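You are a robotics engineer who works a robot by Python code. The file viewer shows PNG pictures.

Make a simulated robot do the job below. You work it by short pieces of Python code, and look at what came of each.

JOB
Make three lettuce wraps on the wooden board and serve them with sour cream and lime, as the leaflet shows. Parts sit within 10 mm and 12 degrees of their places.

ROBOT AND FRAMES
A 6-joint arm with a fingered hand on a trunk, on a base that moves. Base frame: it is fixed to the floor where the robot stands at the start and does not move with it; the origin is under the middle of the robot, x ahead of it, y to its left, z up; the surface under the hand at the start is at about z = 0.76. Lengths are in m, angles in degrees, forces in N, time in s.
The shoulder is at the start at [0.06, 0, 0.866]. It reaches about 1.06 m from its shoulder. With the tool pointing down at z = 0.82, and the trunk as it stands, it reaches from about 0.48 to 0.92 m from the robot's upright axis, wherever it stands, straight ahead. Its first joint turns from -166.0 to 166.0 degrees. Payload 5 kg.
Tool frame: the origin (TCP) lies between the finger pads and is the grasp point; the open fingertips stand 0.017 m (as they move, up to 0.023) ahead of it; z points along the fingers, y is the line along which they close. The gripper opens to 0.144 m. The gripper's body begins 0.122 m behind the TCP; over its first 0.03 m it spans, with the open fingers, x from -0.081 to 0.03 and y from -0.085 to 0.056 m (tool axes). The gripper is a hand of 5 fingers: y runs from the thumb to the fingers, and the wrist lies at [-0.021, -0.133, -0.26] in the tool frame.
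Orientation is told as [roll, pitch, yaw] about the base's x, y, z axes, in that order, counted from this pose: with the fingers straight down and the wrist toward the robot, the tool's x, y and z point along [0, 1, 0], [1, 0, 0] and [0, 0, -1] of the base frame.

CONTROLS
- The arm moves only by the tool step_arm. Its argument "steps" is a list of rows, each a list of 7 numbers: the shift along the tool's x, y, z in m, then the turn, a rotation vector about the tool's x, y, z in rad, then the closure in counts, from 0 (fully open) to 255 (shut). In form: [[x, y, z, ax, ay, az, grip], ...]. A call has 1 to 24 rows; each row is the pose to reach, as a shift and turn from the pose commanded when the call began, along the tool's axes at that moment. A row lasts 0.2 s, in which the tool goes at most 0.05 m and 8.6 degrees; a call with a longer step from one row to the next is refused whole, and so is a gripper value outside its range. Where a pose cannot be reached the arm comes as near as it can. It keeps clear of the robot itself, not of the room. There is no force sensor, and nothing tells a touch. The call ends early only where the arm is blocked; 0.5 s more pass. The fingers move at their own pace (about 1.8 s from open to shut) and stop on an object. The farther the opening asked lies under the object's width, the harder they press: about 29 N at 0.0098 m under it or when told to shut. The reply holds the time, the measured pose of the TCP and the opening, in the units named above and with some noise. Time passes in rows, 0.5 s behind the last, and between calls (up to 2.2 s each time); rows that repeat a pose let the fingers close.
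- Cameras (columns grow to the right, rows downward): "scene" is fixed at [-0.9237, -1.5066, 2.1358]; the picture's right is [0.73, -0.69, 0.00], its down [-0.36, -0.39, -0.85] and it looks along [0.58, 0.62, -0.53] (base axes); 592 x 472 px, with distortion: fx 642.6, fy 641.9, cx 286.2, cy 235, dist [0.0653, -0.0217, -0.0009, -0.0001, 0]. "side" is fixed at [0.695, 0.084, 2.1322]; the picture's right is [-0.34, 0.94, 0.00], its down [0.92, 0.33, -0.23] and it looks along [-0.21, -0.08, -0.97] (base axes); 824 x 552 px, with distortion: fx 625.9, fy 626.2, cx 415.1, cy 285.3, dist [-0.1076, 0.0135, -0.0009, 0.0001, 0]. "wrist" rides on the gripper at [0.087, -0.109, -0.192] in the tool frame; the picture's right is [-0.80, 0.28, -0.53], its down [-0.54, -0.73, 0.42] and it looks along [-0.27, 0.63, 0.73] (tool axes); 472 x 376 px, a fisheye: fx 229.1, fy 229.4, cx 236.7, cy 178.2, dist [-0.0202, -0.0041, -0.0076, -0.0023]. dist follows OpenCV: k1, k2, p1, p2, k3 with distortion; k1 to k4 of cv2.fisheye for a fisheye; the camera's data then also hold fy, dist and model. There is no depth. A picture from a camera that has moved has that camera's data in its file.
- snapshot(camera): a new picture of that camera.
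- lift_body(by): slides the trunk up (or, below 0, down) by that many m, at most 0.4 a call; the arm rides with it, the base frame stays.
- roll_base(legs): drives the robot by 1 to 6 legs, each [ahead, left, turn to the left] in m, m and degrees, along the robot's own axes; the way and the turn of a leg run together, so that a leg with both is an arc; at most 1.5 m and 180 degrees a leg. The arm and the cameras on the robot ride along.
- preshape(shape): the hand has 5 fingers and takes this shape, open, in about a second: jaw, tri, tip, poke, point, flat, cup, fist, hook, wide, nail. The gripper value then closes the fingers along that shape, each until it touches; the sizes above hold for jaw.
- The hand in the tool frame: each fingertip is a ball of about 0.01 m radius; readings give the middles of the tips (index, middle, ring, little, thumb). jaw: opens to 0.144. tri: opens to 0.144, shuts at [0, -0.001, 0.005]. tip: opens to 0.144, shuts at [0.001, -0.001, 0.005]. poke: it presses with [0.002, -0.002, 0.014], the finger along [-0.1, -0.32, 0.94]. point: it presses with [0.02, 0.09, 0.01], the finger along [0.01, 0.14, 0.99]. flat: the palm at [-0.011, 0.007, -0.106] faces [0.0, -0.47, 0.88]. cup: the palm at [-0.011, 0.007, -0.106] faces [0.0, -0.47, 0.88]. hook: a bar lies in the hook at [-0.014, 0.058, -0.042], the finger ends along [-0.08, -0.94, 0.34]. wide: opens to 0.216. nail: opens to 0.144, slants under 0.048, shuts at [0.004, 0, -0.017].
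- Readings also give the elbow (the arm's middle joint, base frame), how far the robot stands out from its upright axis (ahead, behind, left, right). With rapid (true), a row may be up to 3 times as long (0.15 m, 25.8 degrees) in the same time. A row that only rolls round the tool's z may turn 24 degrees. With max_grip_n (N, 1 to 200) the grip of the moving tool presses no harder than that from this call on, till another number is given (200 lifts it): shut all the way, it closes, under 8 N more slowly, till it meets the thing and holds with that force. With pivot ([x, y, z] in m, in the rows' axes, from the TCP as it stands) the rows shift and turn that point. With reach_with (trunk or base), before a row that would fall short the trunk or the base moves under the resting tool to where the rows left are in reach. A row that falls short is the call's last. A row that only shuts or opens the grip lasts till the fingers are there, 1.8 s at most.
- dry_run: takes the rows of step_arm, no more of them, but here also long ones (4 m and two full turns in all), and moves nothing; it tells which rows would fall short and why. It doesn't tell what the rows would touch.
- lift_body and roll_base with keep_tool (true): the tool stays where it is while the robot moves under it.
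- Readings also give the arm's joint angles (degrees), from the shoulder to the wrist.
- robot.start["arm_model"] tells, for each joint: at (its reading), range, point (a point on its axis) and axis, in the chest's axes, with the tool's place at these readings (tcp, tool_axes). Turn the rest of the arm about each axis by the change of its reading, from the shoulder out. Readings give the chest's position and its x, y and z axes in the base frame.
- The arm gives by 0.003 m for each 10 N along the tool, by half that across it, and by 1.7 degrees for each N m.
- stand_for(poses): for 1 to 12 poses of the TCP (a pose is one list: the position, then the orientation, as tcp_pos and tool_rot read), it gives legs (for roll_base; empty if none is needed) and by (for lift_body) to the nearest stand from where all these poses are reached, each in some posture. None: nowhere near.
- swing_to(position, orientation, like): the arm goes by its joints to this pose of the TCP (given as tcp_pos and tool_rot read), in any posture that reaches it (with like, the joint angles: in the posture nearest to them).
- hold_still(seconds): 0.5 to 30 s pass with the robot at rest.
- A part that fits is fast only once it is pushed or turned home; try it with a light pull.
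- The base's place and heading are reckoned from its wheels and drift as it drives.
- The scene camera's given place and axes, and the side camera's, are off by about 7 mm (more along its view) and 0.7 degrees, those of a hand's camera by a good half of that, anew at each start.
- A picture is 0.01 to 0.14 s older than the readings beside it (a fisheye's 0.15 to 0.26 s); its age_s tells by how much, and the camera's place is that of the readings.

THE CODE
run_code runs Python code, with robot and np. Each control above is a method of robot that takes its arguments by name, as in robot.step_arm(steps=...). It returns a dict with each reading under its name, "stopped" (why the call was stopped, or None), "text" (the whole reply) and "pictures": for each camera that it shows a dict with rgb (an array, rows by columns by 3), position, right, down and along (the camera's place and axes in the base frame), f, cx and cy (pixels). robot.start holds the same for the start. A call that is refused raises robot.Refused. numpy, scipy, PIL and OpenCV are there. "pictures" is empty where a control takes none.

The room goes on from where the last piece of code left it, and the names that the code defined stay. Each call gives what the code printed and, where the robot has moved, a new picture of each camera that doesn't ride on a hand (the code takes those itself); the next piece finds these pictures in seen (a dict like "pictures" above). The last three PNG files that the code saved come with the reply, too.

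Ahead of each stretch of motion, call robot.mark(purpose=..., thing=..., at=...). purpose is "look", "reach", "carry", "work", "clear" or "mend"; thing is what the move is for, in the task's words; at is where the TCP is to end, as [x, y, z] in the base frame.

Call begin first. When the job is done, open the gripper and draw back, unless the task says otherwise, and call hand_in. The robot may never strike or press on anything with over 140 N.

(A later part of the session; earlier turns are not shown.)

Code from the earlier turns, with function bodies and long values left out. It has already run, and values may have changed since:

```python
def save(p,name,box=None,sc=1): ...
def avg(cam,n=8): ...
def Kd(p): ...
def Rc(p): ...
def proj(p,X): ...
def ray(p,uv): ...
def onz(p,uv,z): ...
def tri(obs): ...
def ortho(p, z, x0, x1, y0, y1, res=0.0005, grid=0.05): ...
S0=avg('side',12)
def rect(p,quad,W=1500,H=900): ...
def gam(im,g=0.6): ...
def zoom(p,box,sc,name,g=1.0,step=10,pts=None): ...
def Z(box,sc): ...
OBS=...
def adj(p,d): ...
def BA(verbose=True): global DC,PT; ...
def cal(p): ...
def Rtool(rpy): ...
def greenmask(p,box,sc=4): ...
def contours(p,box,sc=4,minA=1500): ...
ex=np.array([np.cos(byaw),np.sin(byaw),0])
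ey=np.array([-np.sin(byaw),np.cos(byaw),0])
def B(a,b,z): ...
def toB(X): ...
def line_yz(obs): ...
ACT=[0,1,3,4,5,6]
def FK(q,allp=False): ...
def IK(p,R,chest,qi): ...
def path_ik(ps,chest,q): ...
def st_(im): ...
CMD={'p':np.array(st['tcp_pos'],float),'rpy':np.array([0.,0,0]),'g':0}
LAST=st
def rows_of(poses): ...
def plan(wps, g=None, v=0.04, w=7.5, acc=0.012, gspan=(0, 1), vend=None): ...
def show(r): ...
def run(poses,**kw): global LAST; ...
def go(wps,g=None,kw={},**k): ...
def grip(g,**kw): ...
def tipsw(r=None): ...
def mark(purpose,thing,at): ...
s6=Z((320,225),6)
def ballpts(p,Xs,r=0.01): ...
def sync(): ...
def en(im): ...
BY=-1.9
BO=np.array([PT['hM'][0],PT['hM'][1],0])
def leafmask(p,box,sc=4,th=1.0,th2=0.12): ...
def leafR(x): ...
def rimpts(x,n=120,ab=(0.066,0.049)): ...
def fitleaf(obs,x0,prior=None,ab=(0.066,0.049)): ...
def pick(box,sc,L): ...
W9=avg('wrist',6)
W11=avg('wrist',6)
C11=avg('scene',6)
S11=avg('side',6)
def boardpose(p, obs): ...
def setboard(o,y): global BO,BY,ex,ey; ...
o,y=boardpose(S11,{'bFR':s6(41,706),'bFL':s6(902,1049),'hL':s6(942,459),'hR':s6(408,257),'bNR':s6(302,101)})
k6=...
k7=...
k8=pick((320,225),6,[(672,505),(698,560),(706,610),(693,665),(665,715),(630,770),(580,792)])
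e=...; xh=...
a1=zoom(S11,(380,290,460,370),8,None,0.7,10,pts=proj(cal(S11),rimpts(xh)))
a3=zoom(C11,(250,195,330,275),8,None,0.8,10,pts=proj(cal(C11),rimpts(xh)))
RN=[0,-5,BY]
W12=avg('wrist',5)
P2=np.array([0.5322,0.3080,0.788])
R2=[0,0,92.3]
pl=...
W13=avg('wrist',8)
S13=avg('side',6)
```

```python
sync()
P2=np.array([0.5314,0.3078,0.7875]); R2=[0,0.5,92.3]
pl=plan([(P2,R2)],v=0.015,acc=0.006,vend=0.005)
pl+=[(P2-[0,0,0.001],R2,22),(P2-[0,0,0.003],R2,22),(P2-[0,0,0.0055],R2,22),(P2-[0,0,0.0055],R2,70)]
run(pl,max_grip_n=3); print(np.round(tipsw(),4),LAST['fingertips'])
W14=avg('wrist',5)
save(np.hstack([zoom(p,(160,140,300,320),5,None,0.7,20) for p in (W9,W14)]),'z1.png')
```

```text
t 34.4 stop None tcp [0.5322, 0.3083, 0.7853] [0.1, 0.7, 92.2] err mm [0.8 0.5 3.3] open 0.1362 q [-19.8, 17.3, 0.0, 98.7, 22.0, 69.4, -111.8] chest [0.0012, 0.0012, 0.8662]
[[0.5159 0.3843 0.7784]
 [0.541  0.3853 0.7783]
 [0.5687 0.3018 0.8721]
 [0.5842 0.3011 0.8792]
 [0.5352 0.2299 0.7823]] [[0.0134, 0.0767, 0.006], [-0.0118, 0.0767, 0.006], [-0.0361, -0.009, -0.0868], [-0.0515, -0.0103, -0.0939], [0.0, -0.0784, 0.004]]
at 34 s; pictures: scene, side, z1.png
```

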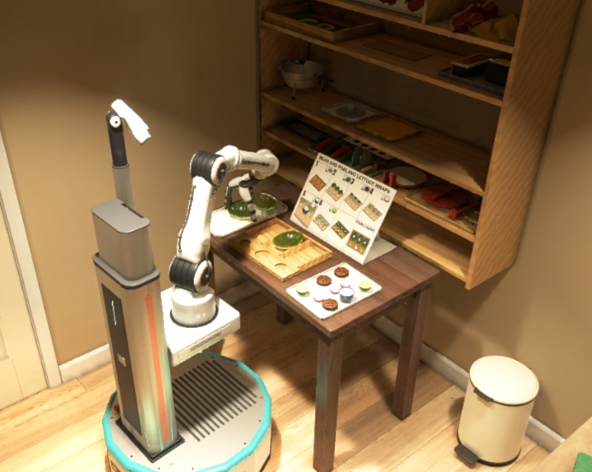

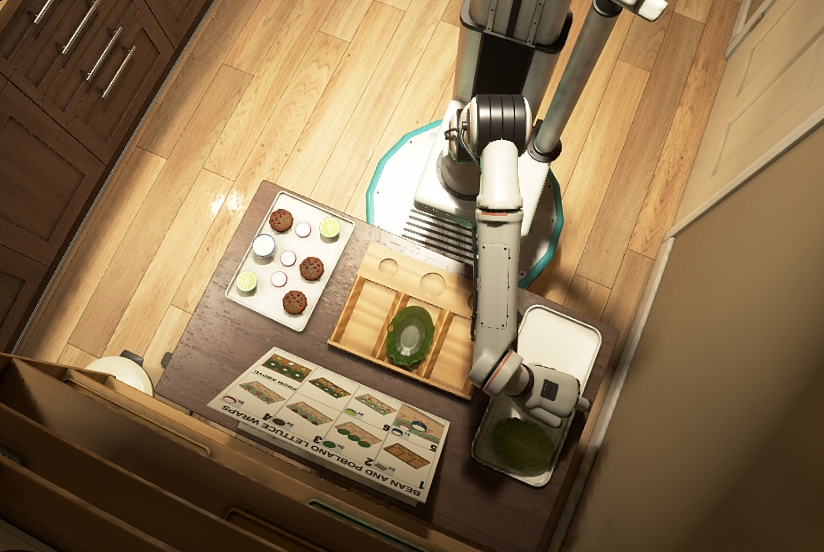

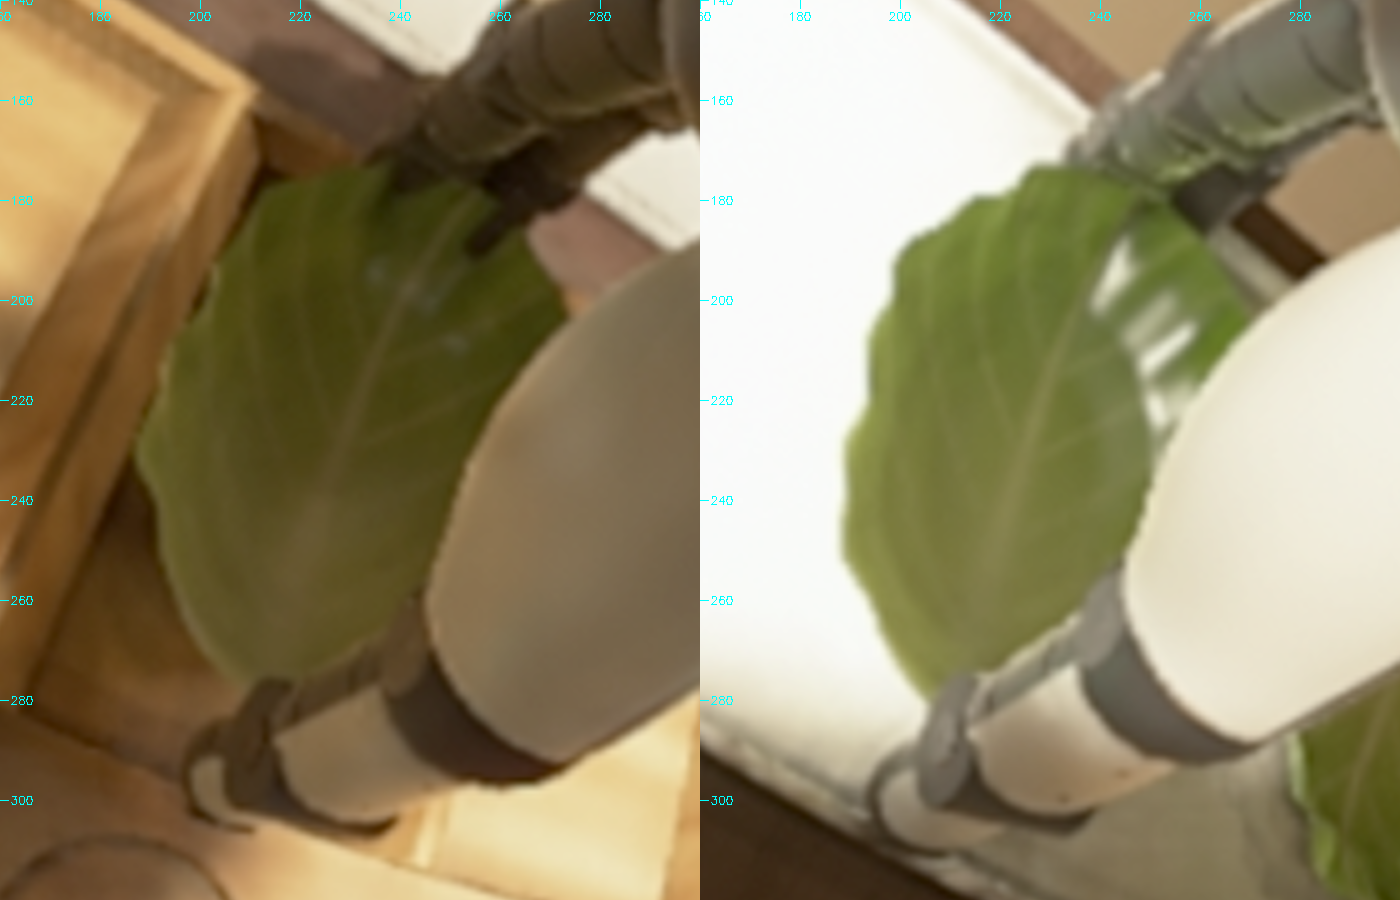

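```python
mark('mend','lettuce leaf',(0.5314,0.3085,0.783))
pa=np.array([0.5314,0.3085,0.7872]); R2b=[0,-0.7,92.3]
run([(pa,R2,25),(pa,R2,25),(pa,R2,25)]); print(np.round(tipsw(),4),LAST['fingertips'])
W15=avg('wrist',4)
save(np.hstack([zoom(p,(160,140,300,320),5,None,0.7,20) for p in (W14,W15)]),'z1.png')
```

```text
t 35.1 stop None tcp [0.5315, 0.3091, 0.7862] [-0.1, 0.5, 92.3] err mm [ 0.1  0.6 -1. ] open 0.1364 q [-19.6, 17.1, 0.0, 98.8, 22.3, 69.6, -112.2] chest [0.0016, 0.0013, 0.866]
[[0.5152 0.3847 0.7782]
 [0.5402 0.3867 0.7801]
 [0.5678 0.3016 0.8723]
 [0.5832 0.3017 0.8803]
 [0.5352 0.2321 0.782 ]] [[0.0133, 0.0763, 0.0073], [-0.0118, 0.0772, 0.0054], [-0.0361, -0.0097, -0.086], [-0.0515, -0.0103, -0.0939], [-0.0006, -0.077, 0.0049]]
at 35 s; pictures: scene, side, z1.png
```

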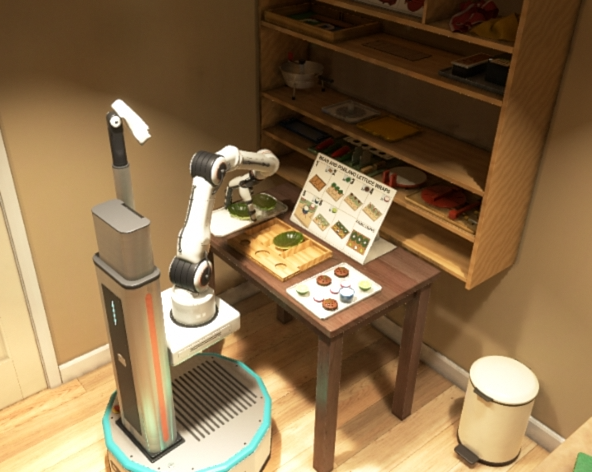

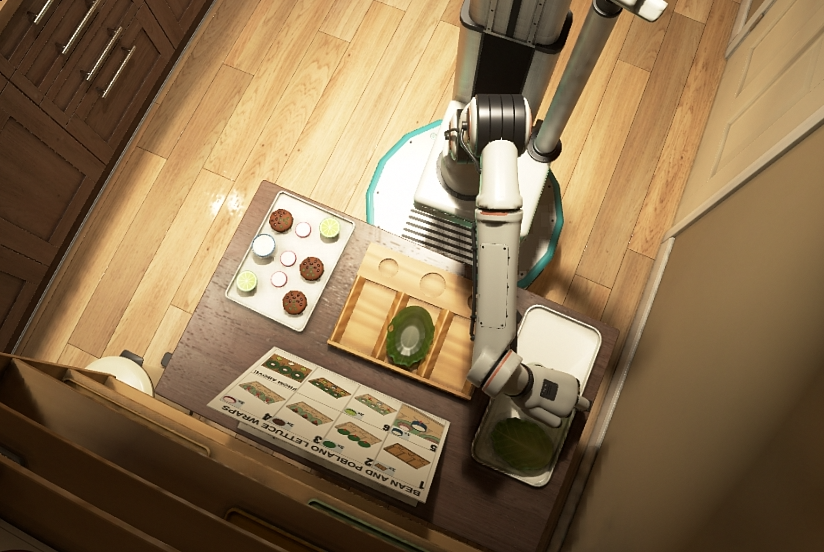

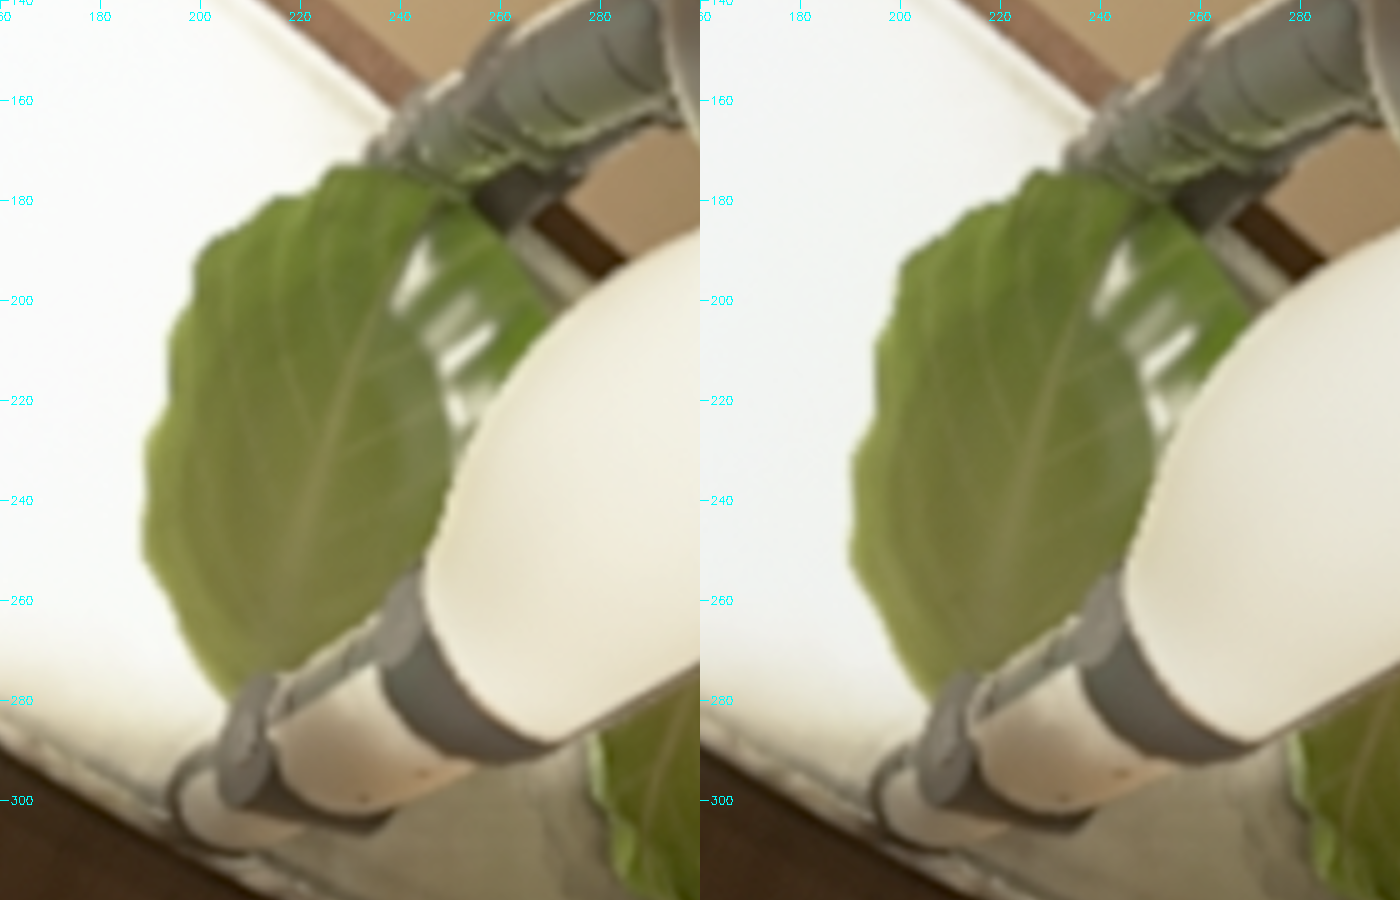

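```python
r=grip(30); print(np.round(tipsw(),4),LAST['fingertips'])
W16=avg('wrist',4)
save(np.hstack([zoom(p,(160,140,300,320),5,None,0.7,20) for p in (W15,W16)]),'z1.png')
```

```text
t 35.5 stop None tcp [0.5314, 0.309, 0.7862] [-0.1, 0.5, 92.3] err mm [ 0.   0.5 -1. ] open 0.1364 q [-19.6, 17.1, 0.0, 98.8, 22.3, 69.6, -112.2] chest [0.0016, 0.0013, 0.8661]
[[0.5151 0.3846 0.7782]
 [0.5401 0.3866 0.7801]
 [0.5672 0.3032 0.8722]
 [0.5831 0.3016 0.8803]
 [0.5351 0.232  0.782 ]] [[0.0133, 0.0763, 0.0073], [-0.0118, 0.0772, 0.0054], [-0.0357, -0.008, -0.0859], [-0.0515, -0.0103, -0.0939], [-0.0006, -0.077, 0.0049]]
at 36 s; pictures: scene, side, z1.png
```

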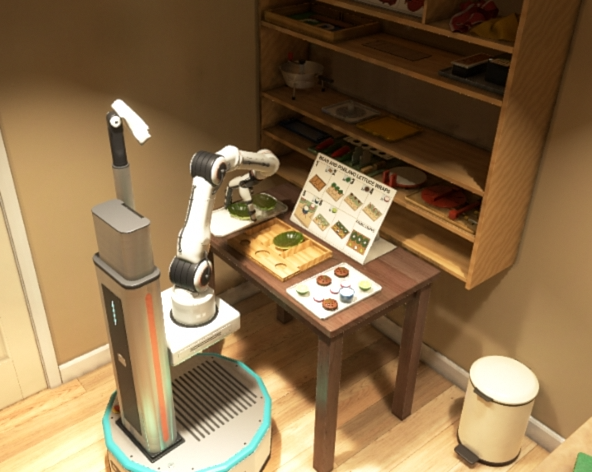

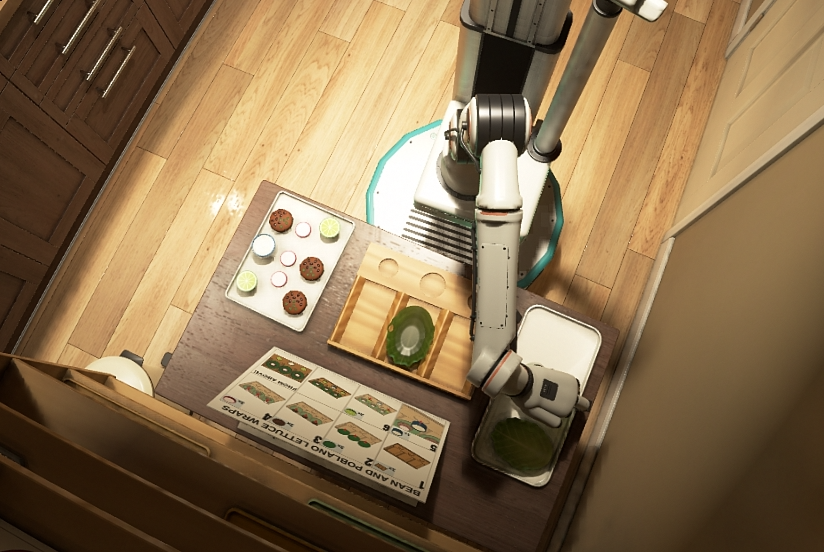

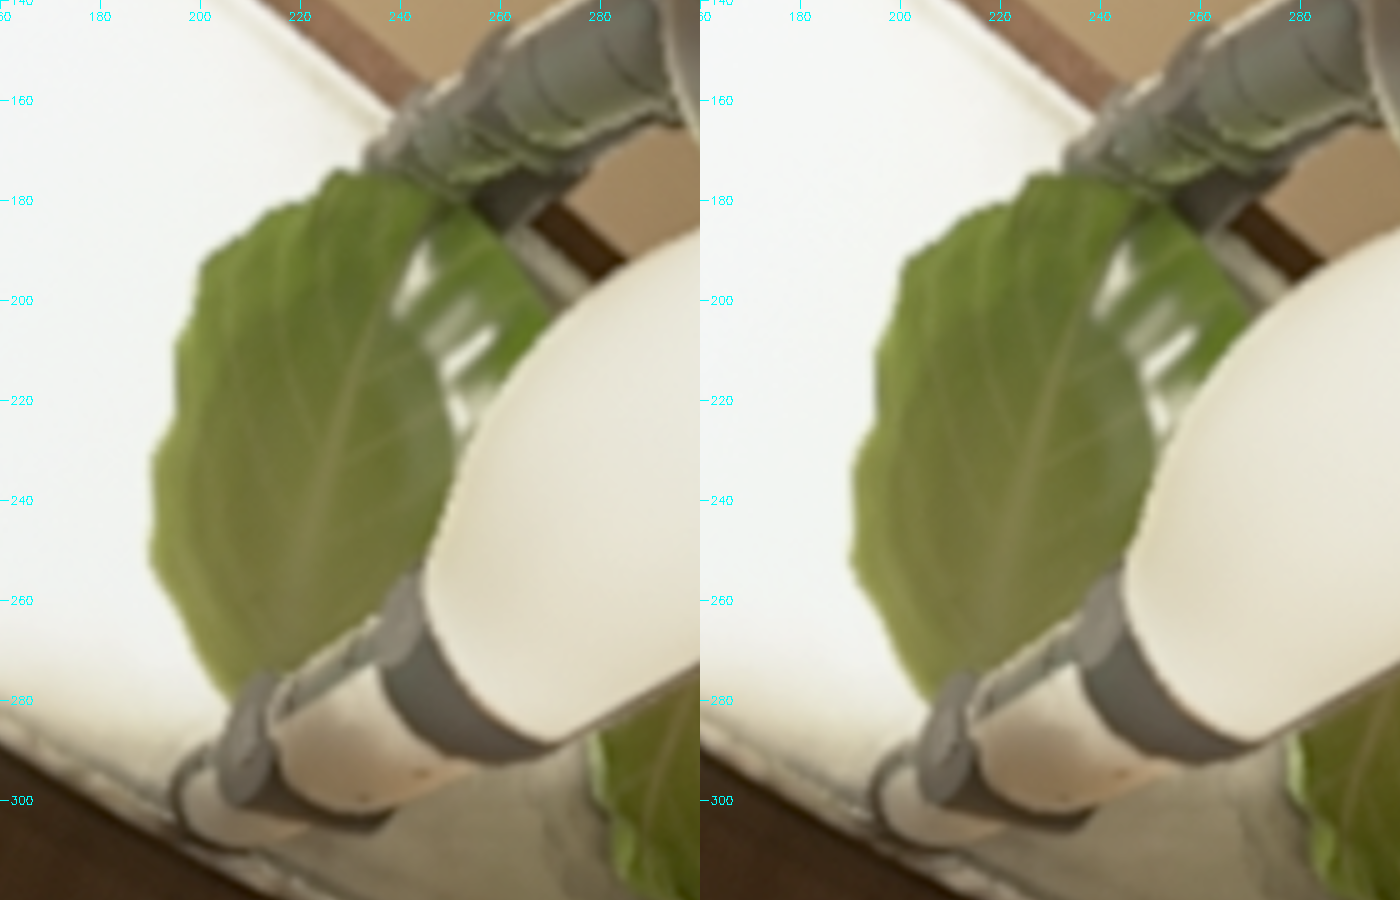

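```python
W16=avg('wrist',10); C16=avg('scene',10)
save(np.hstack([zoom(p,(180,120,320,320),5,None,0.8,20) for p in (W13,W16)]),'z1.png')
zoom(C16,(215,175,285,235),14,'z2.png',0.7,10);
save(gam(np.hstack([ortho(cal(p),0.787,0.46,0.62,0.19,0.42,0.00035) for p in (W13,W16)]),0.7),'z3.png')
print(r['text'])
```

```text
time_s: 35.5
tcp_pos: [0.5314, 0.309, 0.7862]
tool_rot: [-0.1, 0.5, 92.3]
opening: 0.1364
shape: tri
fingertips: [[0.0133, 0.0763, 0.0073], [-0.0118, 0.0772, 0.0054], [-0.0357, -0.008, -0.0859], [-0.0515, -0.0103, -0.0939], [-0.0006, -0.077, 0.0049]]
joint angles: [-19.6, 17.1, 0.0, 98.8, 22.3, 69.6, -112.2]
elbow: [0.191, 0.0509, 1.194]
joints allow a turn about the tool's z of: [50.0, -60.0]
trunk travel left (down, up): [-0.275, 0.315]
robot x, y, heading: [-0.0013, 0.0018, 0.1]
stands out: [0.619, 0.319, 0.417, 0.319]
chest position: [0.0016, 0.0013, 0.8661]
chest axes: [[1.0, 0.0, -0.0009], [0.0, 1.0, -0.001], [0.0009, 0.001, 1.0]]
at 36 s; pictures: z1.png, z2.png, z3.png
```

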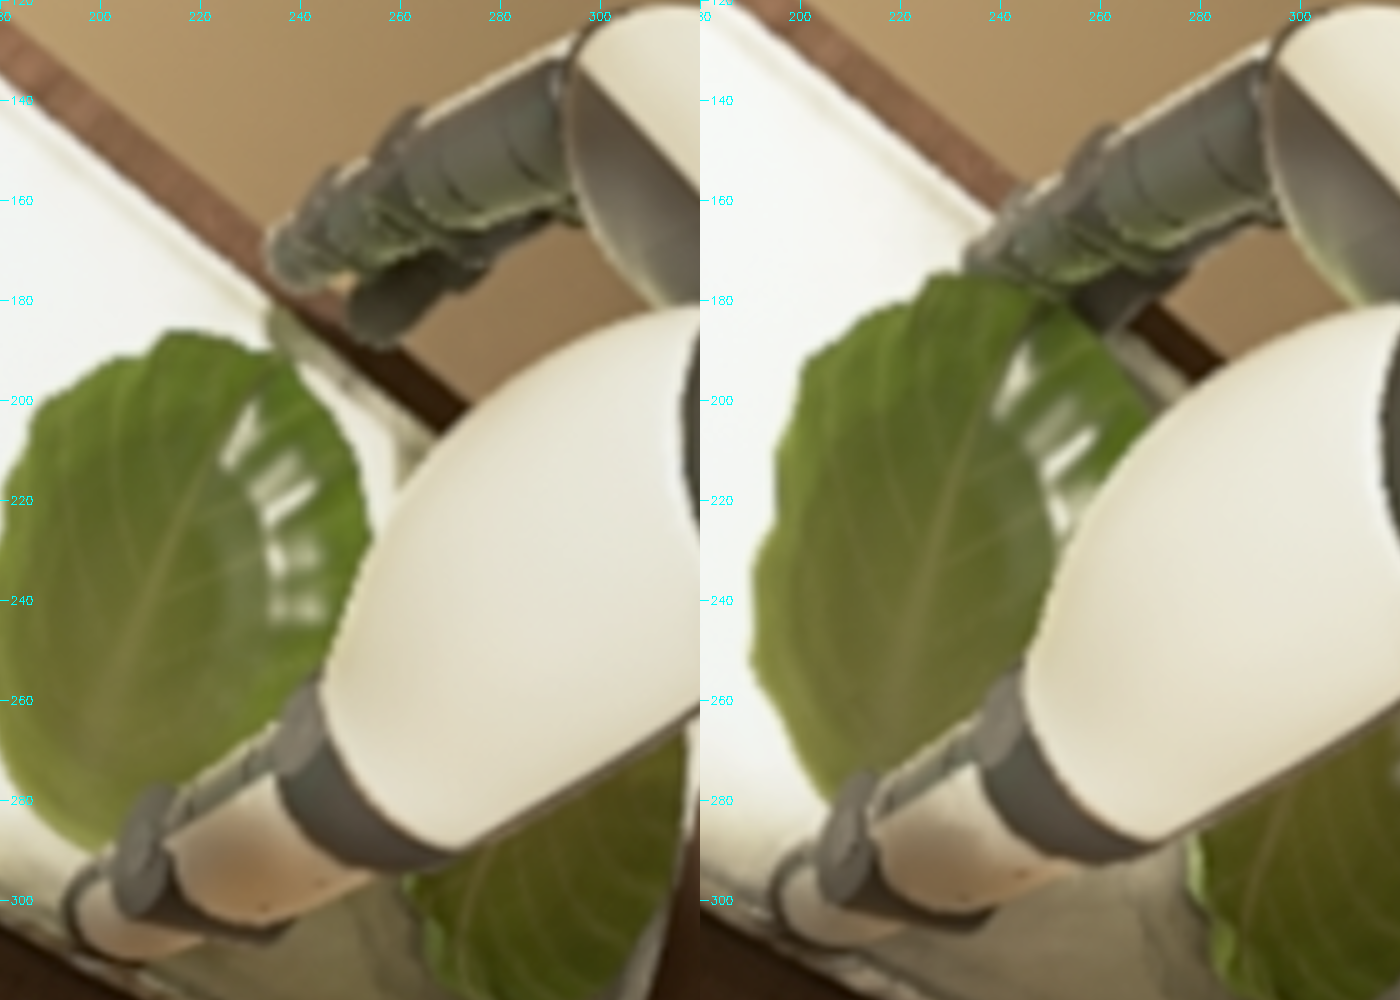

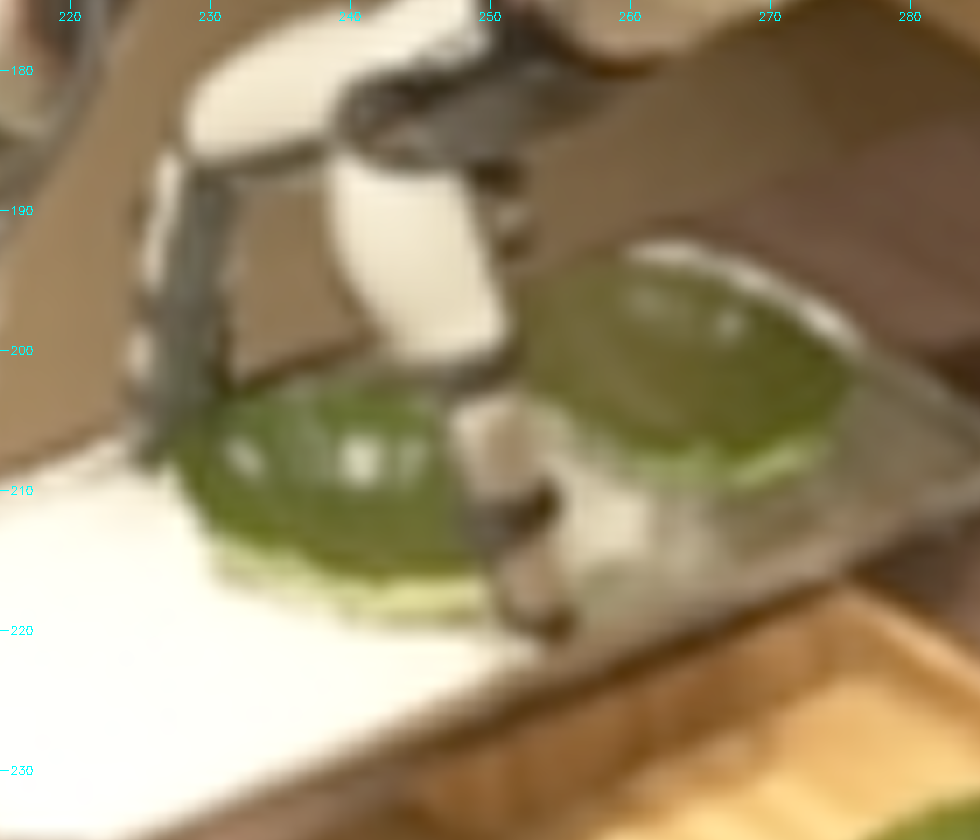

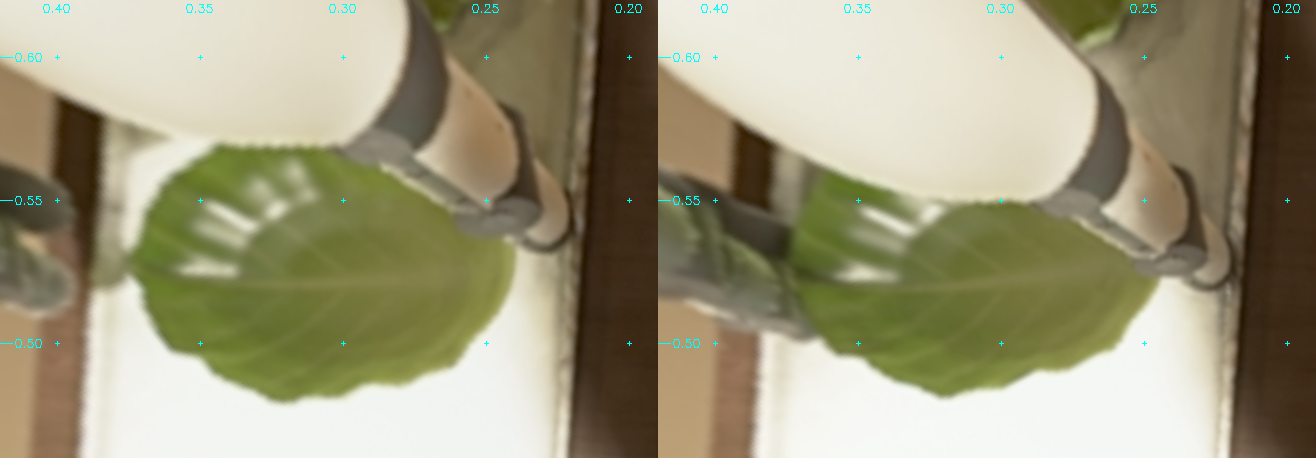

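```python
sync()
mark('carry','lettuce leaf',B(0.12,-0.106,0.803))
CMD['g']=70
go([(CMD['p']+[0,0,0.022],CMD['rpy'])],v=0.01,acc=0.003,vend=0.005,kw=dict(max_grip_n=3)); print(np.round(tipsw(),4),LAST['fingertips'])
W17=avg('wrist',6); C17=avg('scene',6)
save(np.hstack([zoom(p,(180,120,320,320),5,None,0.8,20) for p in (W16,W17)]),'z1.png')
zoom(C17,(215,175,285,235),14,'z2.png',0.7,10);
```

```text
t 37.0 stop None tcp [0.5318, 0.3083, 0.8079] [0.1, 0.1, 92.1] err mm [ 0.4 -0.7 -0.3] open 0.1085 q [-19.4, 16.0, 0.0, 97.3, 20.8, 72.3, -111.4] chest [0.0016, 0.0014, 0.866]
[[0.5175 0.3723 0.8018]
 [0.5415 0.3712 0.8016]
 [0.5688 0.2991 0.8855]
 [0.5832 0.2983 0.8955]
 [0.5341 0.2428 0.8035]] [[0.0119, 0.0645, 0.006], [-0.012, 0.0625, 0.0062], [-0.0365, -0.0107, -0.0776], [-0.0508, -0.012, -0.0877], [0.0001, -0.0655, 0.0045]]
at 37 s; pictures: scene, side, z1.png, z2.png
```

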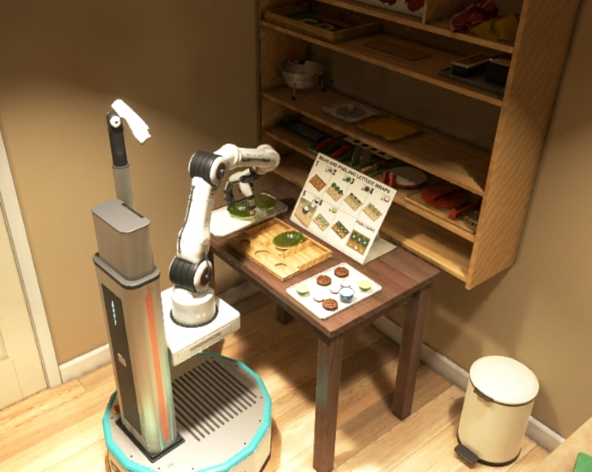

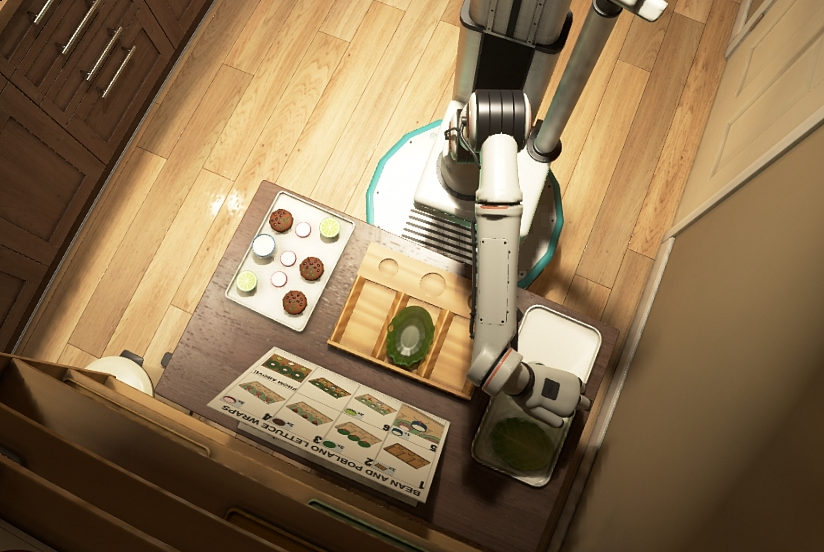

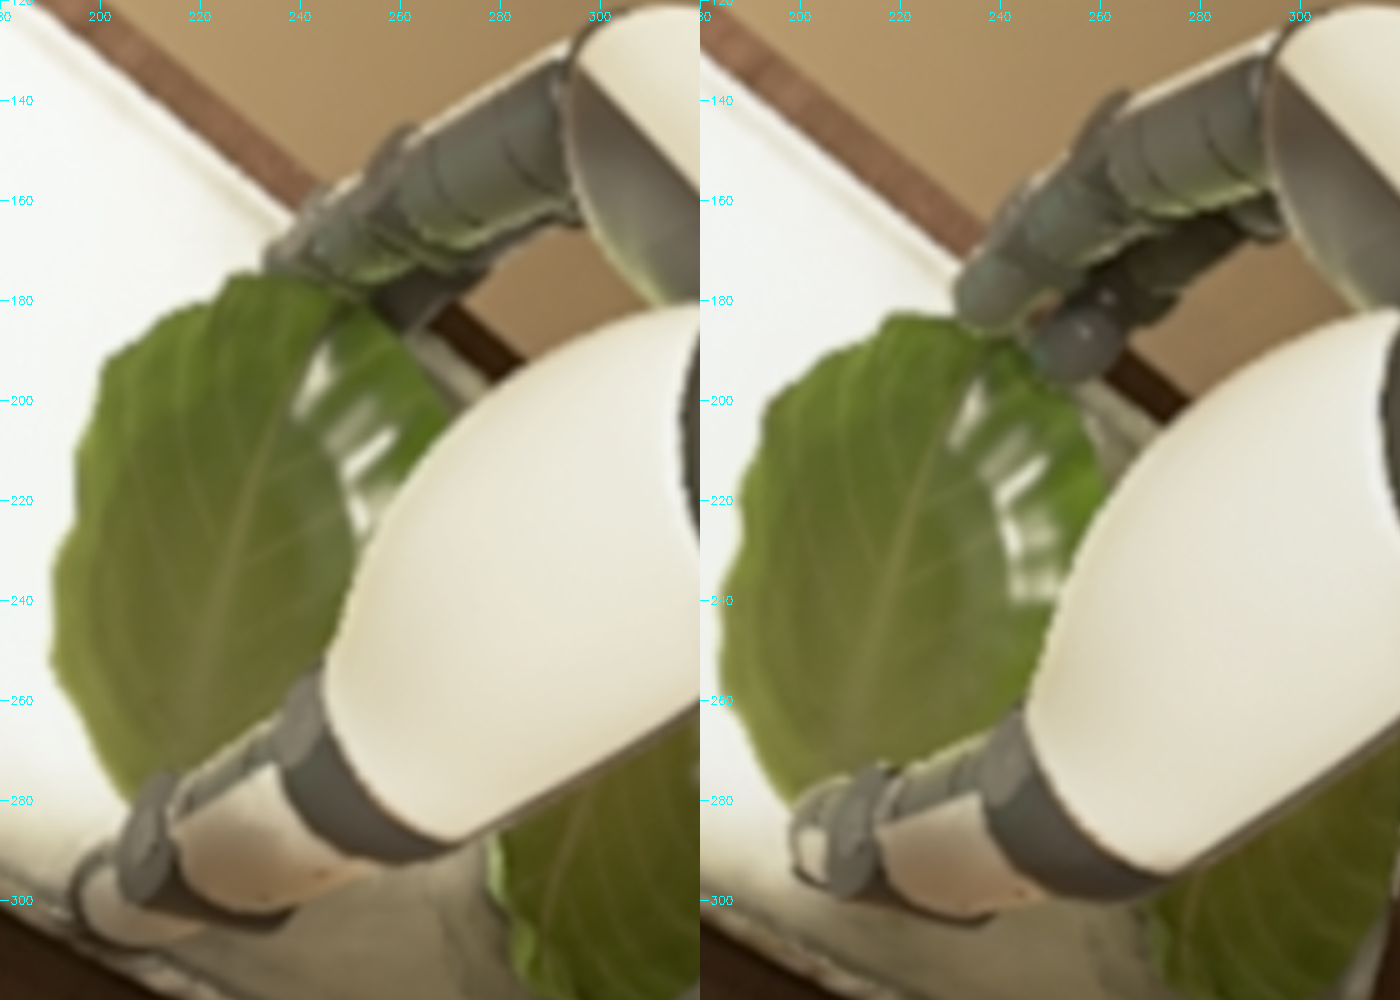

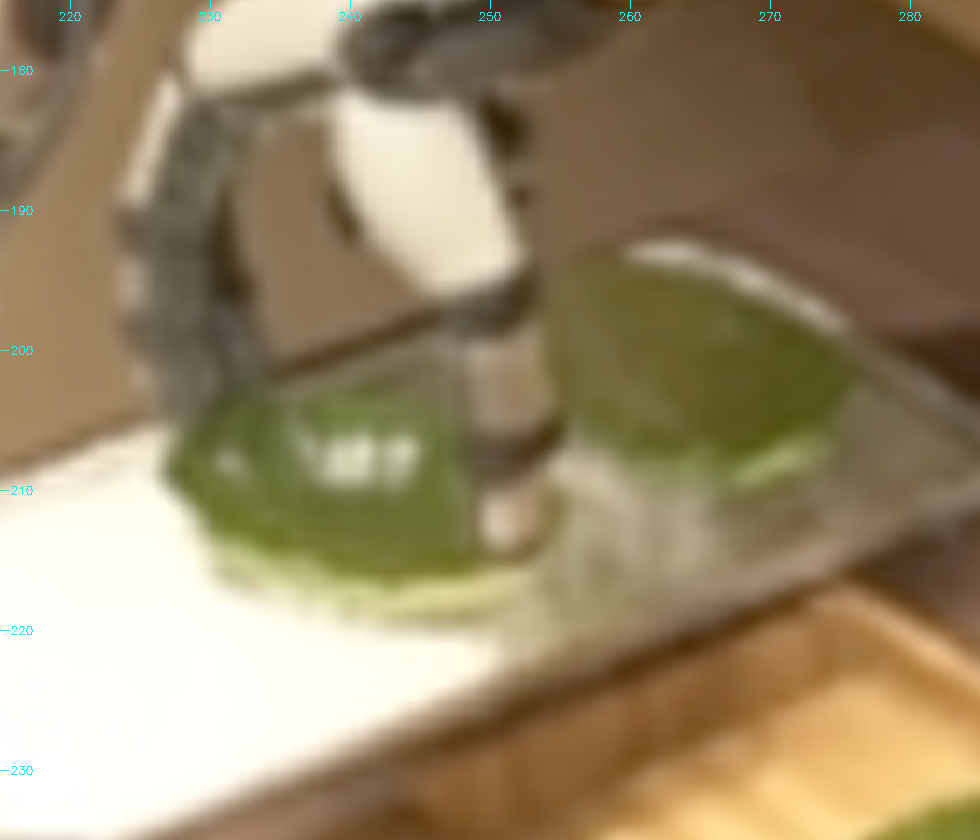

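```python
save(gam(np.hstack([ortho(cal(p),0.787,0.46,0.64,0.22,0.40,0.0004) for p in (S11,W13,W17)]),0.7),'z3.png')
ch=np.array([0,0,.866])
q=np.array(LAST['joint angles'],float)
for P,rp in [((0.53,.307,.83),[0,0,50]),((0.53,.307,.785),[0,0,5]),((0.52,.15,.85),[0,0,-30]),((0.51,.0,.85),[0,0,-70]),((0.512,-.094,.805),[0,0,-92]),((0.56,.1,.86),[0,0,-50]),((0.658,.309,.785),[0,0,-9]),((0.6,.2,.85),[0,0,40]),((0.518,.118,.805),[0,0,88])]:
    q,e,m=IK(np.array(P),Rtool(rp),ch,q); print(P,rp,np.round(q[ACT]),round(e,4),round(m))
```

```text
(0.53, 0.307, 0.83) [0, 0, 50] [-26.   2. 111.  15.  40. -52.] 0.0 36
(0.53, 0.307, 0.785) [0, 0, 5] [-39.   4. 116. -47.  39.  51.] 0.0 31
(0.52, 0.15, 0.85) [0, 0, -30] [-31.  -8. 119. -57.  65.  62.] 0.0 28
(0.51, 0.0, 0.85) [0, 0, -70] [-17.  -5. 117. -64.  85.  76.] 0.0 30
(0.512, -0.094, 0.805) [0, 0, -92] [ -5.   3. 115. -64.  86.  87.] 0.0 32
(0.56, 0.1, 0.86) [0, 0, -50] [-25.   0. 109. -62.  78.  69.] 0.0 38
(0.658, 0.309, 0.785) [0, 0, -9] [-34.  22.  93. -50.  50.  52.] 0.0 54
(0.6, 0.2, 0.85) [0, 0, 40] [-12.   4. 106.  15.  45. -56.] 0.0 41
(0.518, 0.118, 0.805) [0, 0, 88] [   2.    8.  108.   16.   82. -130.] 0.0 39
at 37 s; pictures: z3.png
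```

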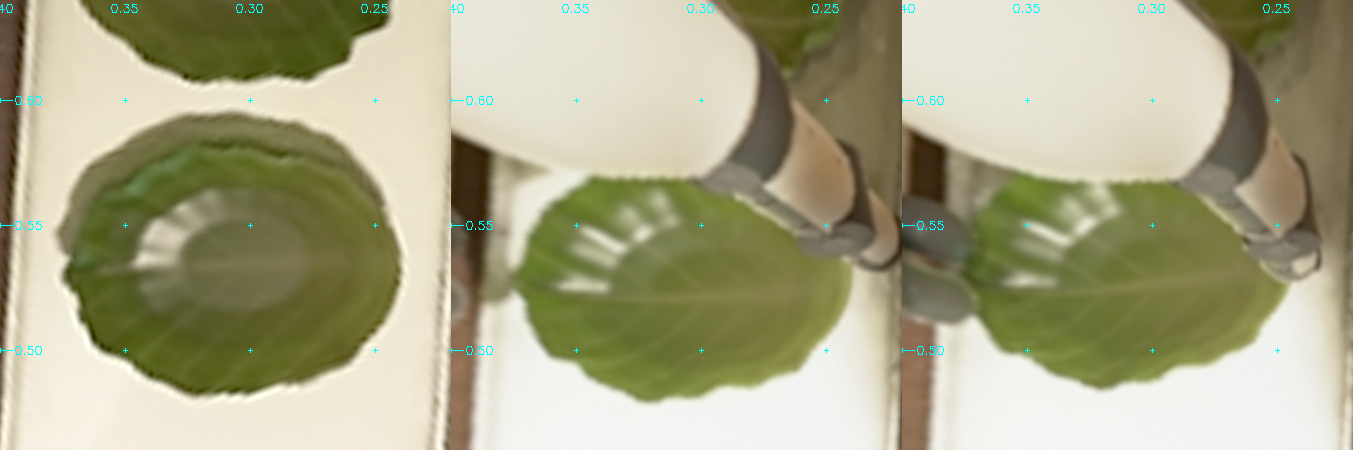

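```python
P2=np.array([0.5325,0.3055,0.7845]); R2=[0,0,6]
mark('mend','lettuce leaf',P2)
pl=plan([((0.532,0.308,0.822),[0,0,86]),((0.532,0.306,0.826),[0,0,45]),(P2+[0,0,0.03],R2)],g=62,v=0.04,w=8,acc=0.012,vend=0.01)
print(len(pl)); run(pl); print(np.round(tipsw(),4))
W18=avg('wrist',8); S18=avg('side',6)
save(gam(np.hstack([ortho(cal(p),0.787,0.46,0.74,0.2,0.42,0.0004) for p in (S18,W18)]),0.6),'z1.png')
zoom(W18,(100,80,340,350),4,'z2.png',0.8,20,pts=ballpts(cal(W18),tipsw()[[0,1,4]]-[0,0,0.022]));
```

```text
14
t 40.3 stop None tcp [0.5325, 0.3063, 0.8153] [0.5, 0.2, 6.0] err mm [0.  0.8 0.8] open 0.1109 q [-37.9, 1.5, 0.0, 114.3, -42.7, 41.6, 42.7] chest [0.0013, 0.0015, 0.8661]
[[0.5954 0.3249 0.8092]
 [0.5975 0.3009 0.8089]
 [0.526  0.2682 0.8926]
 [0.5255 0.2536 0.9019]
 [0.4663 0.2995 0.8115]]
at 40 s; pictures: scene, side, z1.png, z2.png
```

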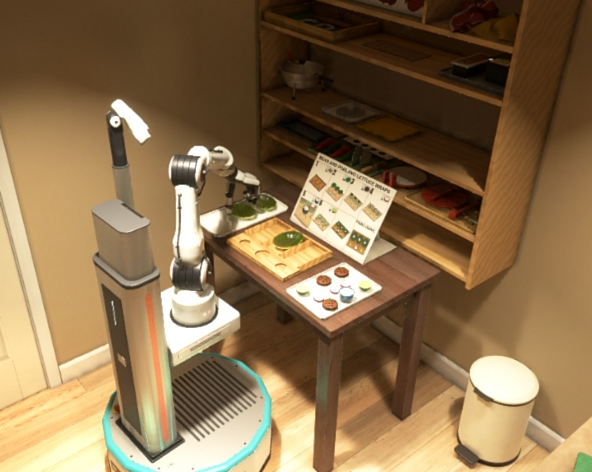

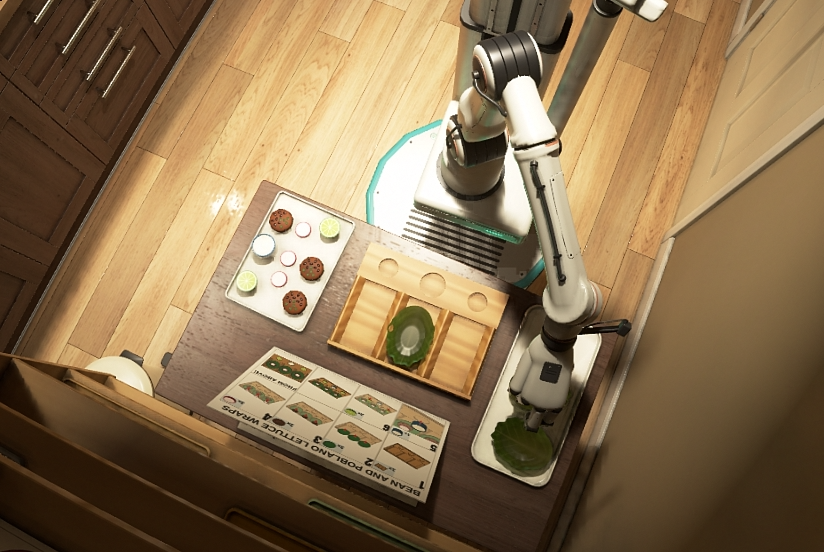

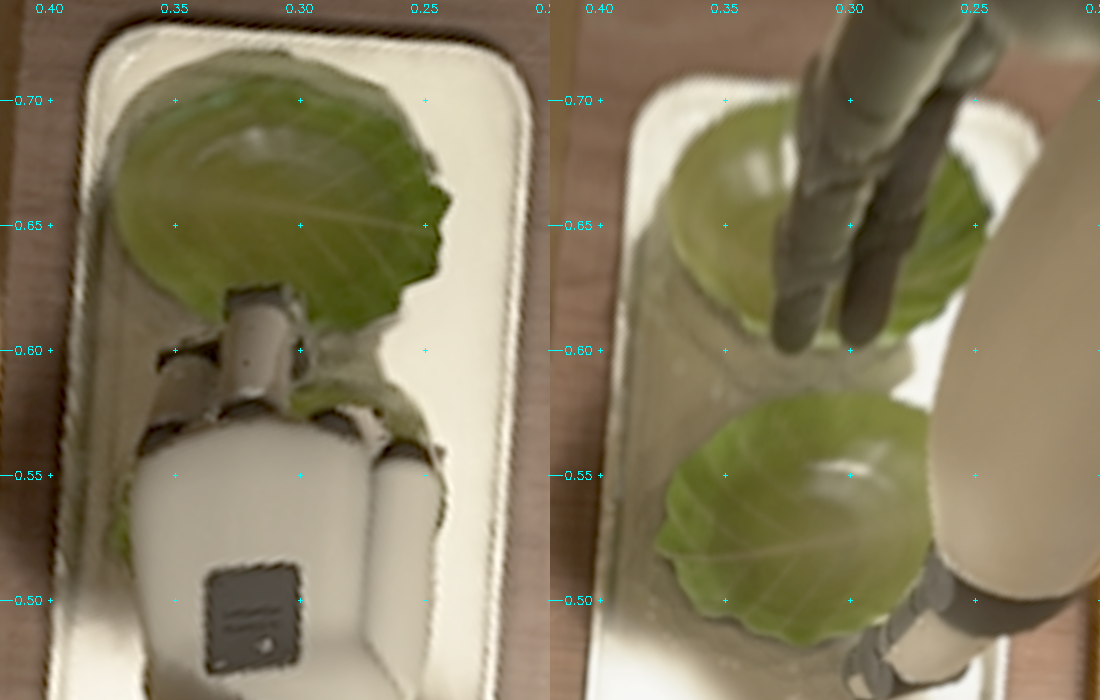

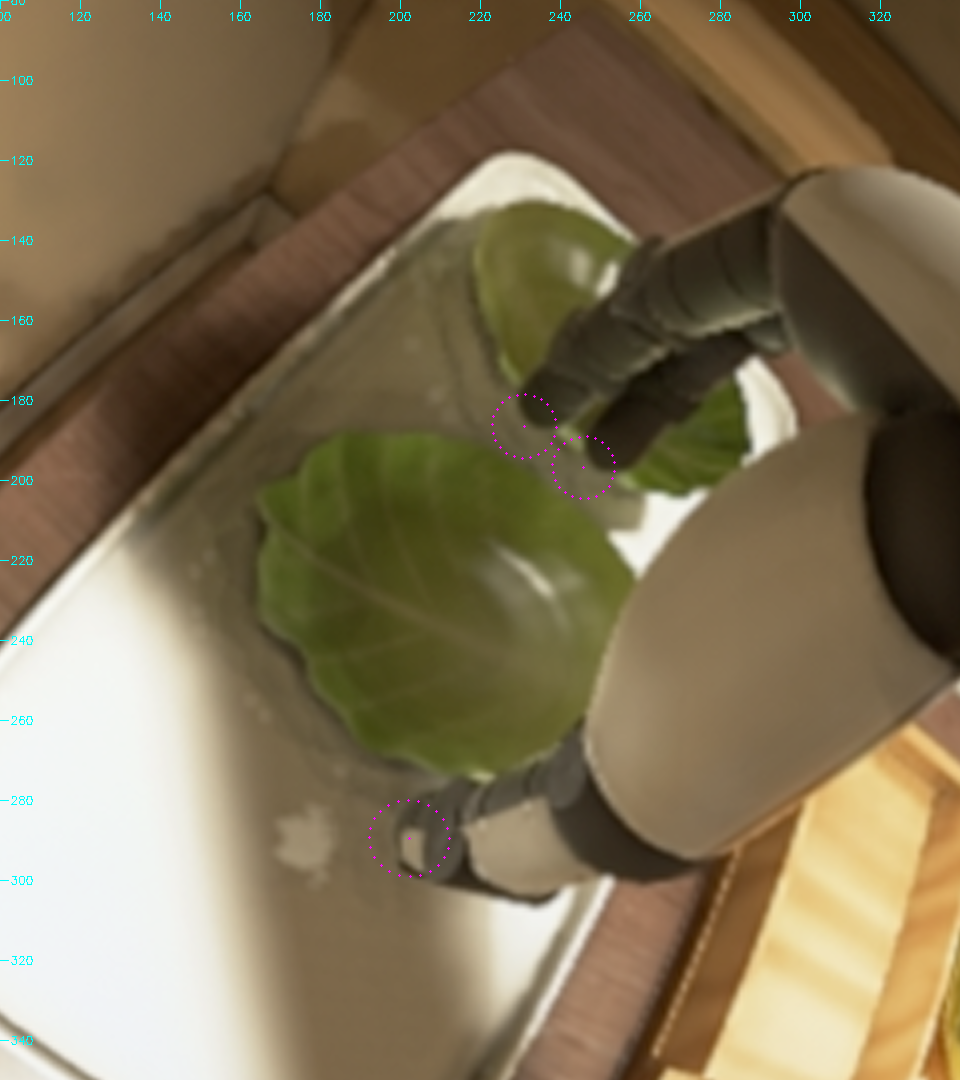

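```python
P2=np.array([0.5325,0.3055,0.7845]); R2=[-0.3,0,7]
go([(P2,R2)],v=0.015,acc=0.006,vend=0.003); print(np.round(tipsw(),4))
W19=avg('wrist',4)
if abs(LAST['tcp_pos'][2]-P2[2])<0.002:
    grip(130,max_grip_n=4); print(np.round(tipsw(),4),LAST['fingertips'])
W20=avg('wrist',4)
save(np.hstack([zoom(p,(165,140,305,320),5,None,0.7,20) for p in (W19,W20)]),'z1.png')
```

```text
t 41.7 stop None tcp [0.532, 0.3072, 0.7849] [-0.1, 0.0, 7.1] err mm [-0.5  1.7  0.4] open 0.1109 q [-38.0, 3.3, 0.0, 116.7, -45.2, 37.2, 47.2] chest [0.0013, 0.0015, 0.8661]
[[0.5945 0.327  0.7789]
 [0.5971 0.303  0.7788]
 [0.5259 0.2698 0.8626]
 [0.5256 0.2553 0.872 ]
 [0.466  0.2991 0.7809]]
t 43.1 stop None tcp [0.532, 0.3072, 0.7854] [0.0, 0.0, 7.1] err mm [-0.5  1.7  0.9] open 0.0856 q [-38.0, 3.3, 0.0, 116.7, -45.1, 37.3, 47.1] chest [0.0013, 0.0015, 0.8661]
[[0.5821 0.3254 0.7796]
 [0.5842 0.301  0.7792]
 [0.5273 0.2708 0.8696]
 [0.5273 0.2554 0.8795]
 [0.478  0.3003 0.7818]] [[0.0119, 0.052, 0.0058], [-0.0126, 0.051, 0.0062], [-0.0355, -0.0092, -0.0842], [-0.0508, -0.0111, -0.0941], [-0.0002, -0.0544, 0.0036]]
at 43 s; pictures: scene, side, z1.png
```

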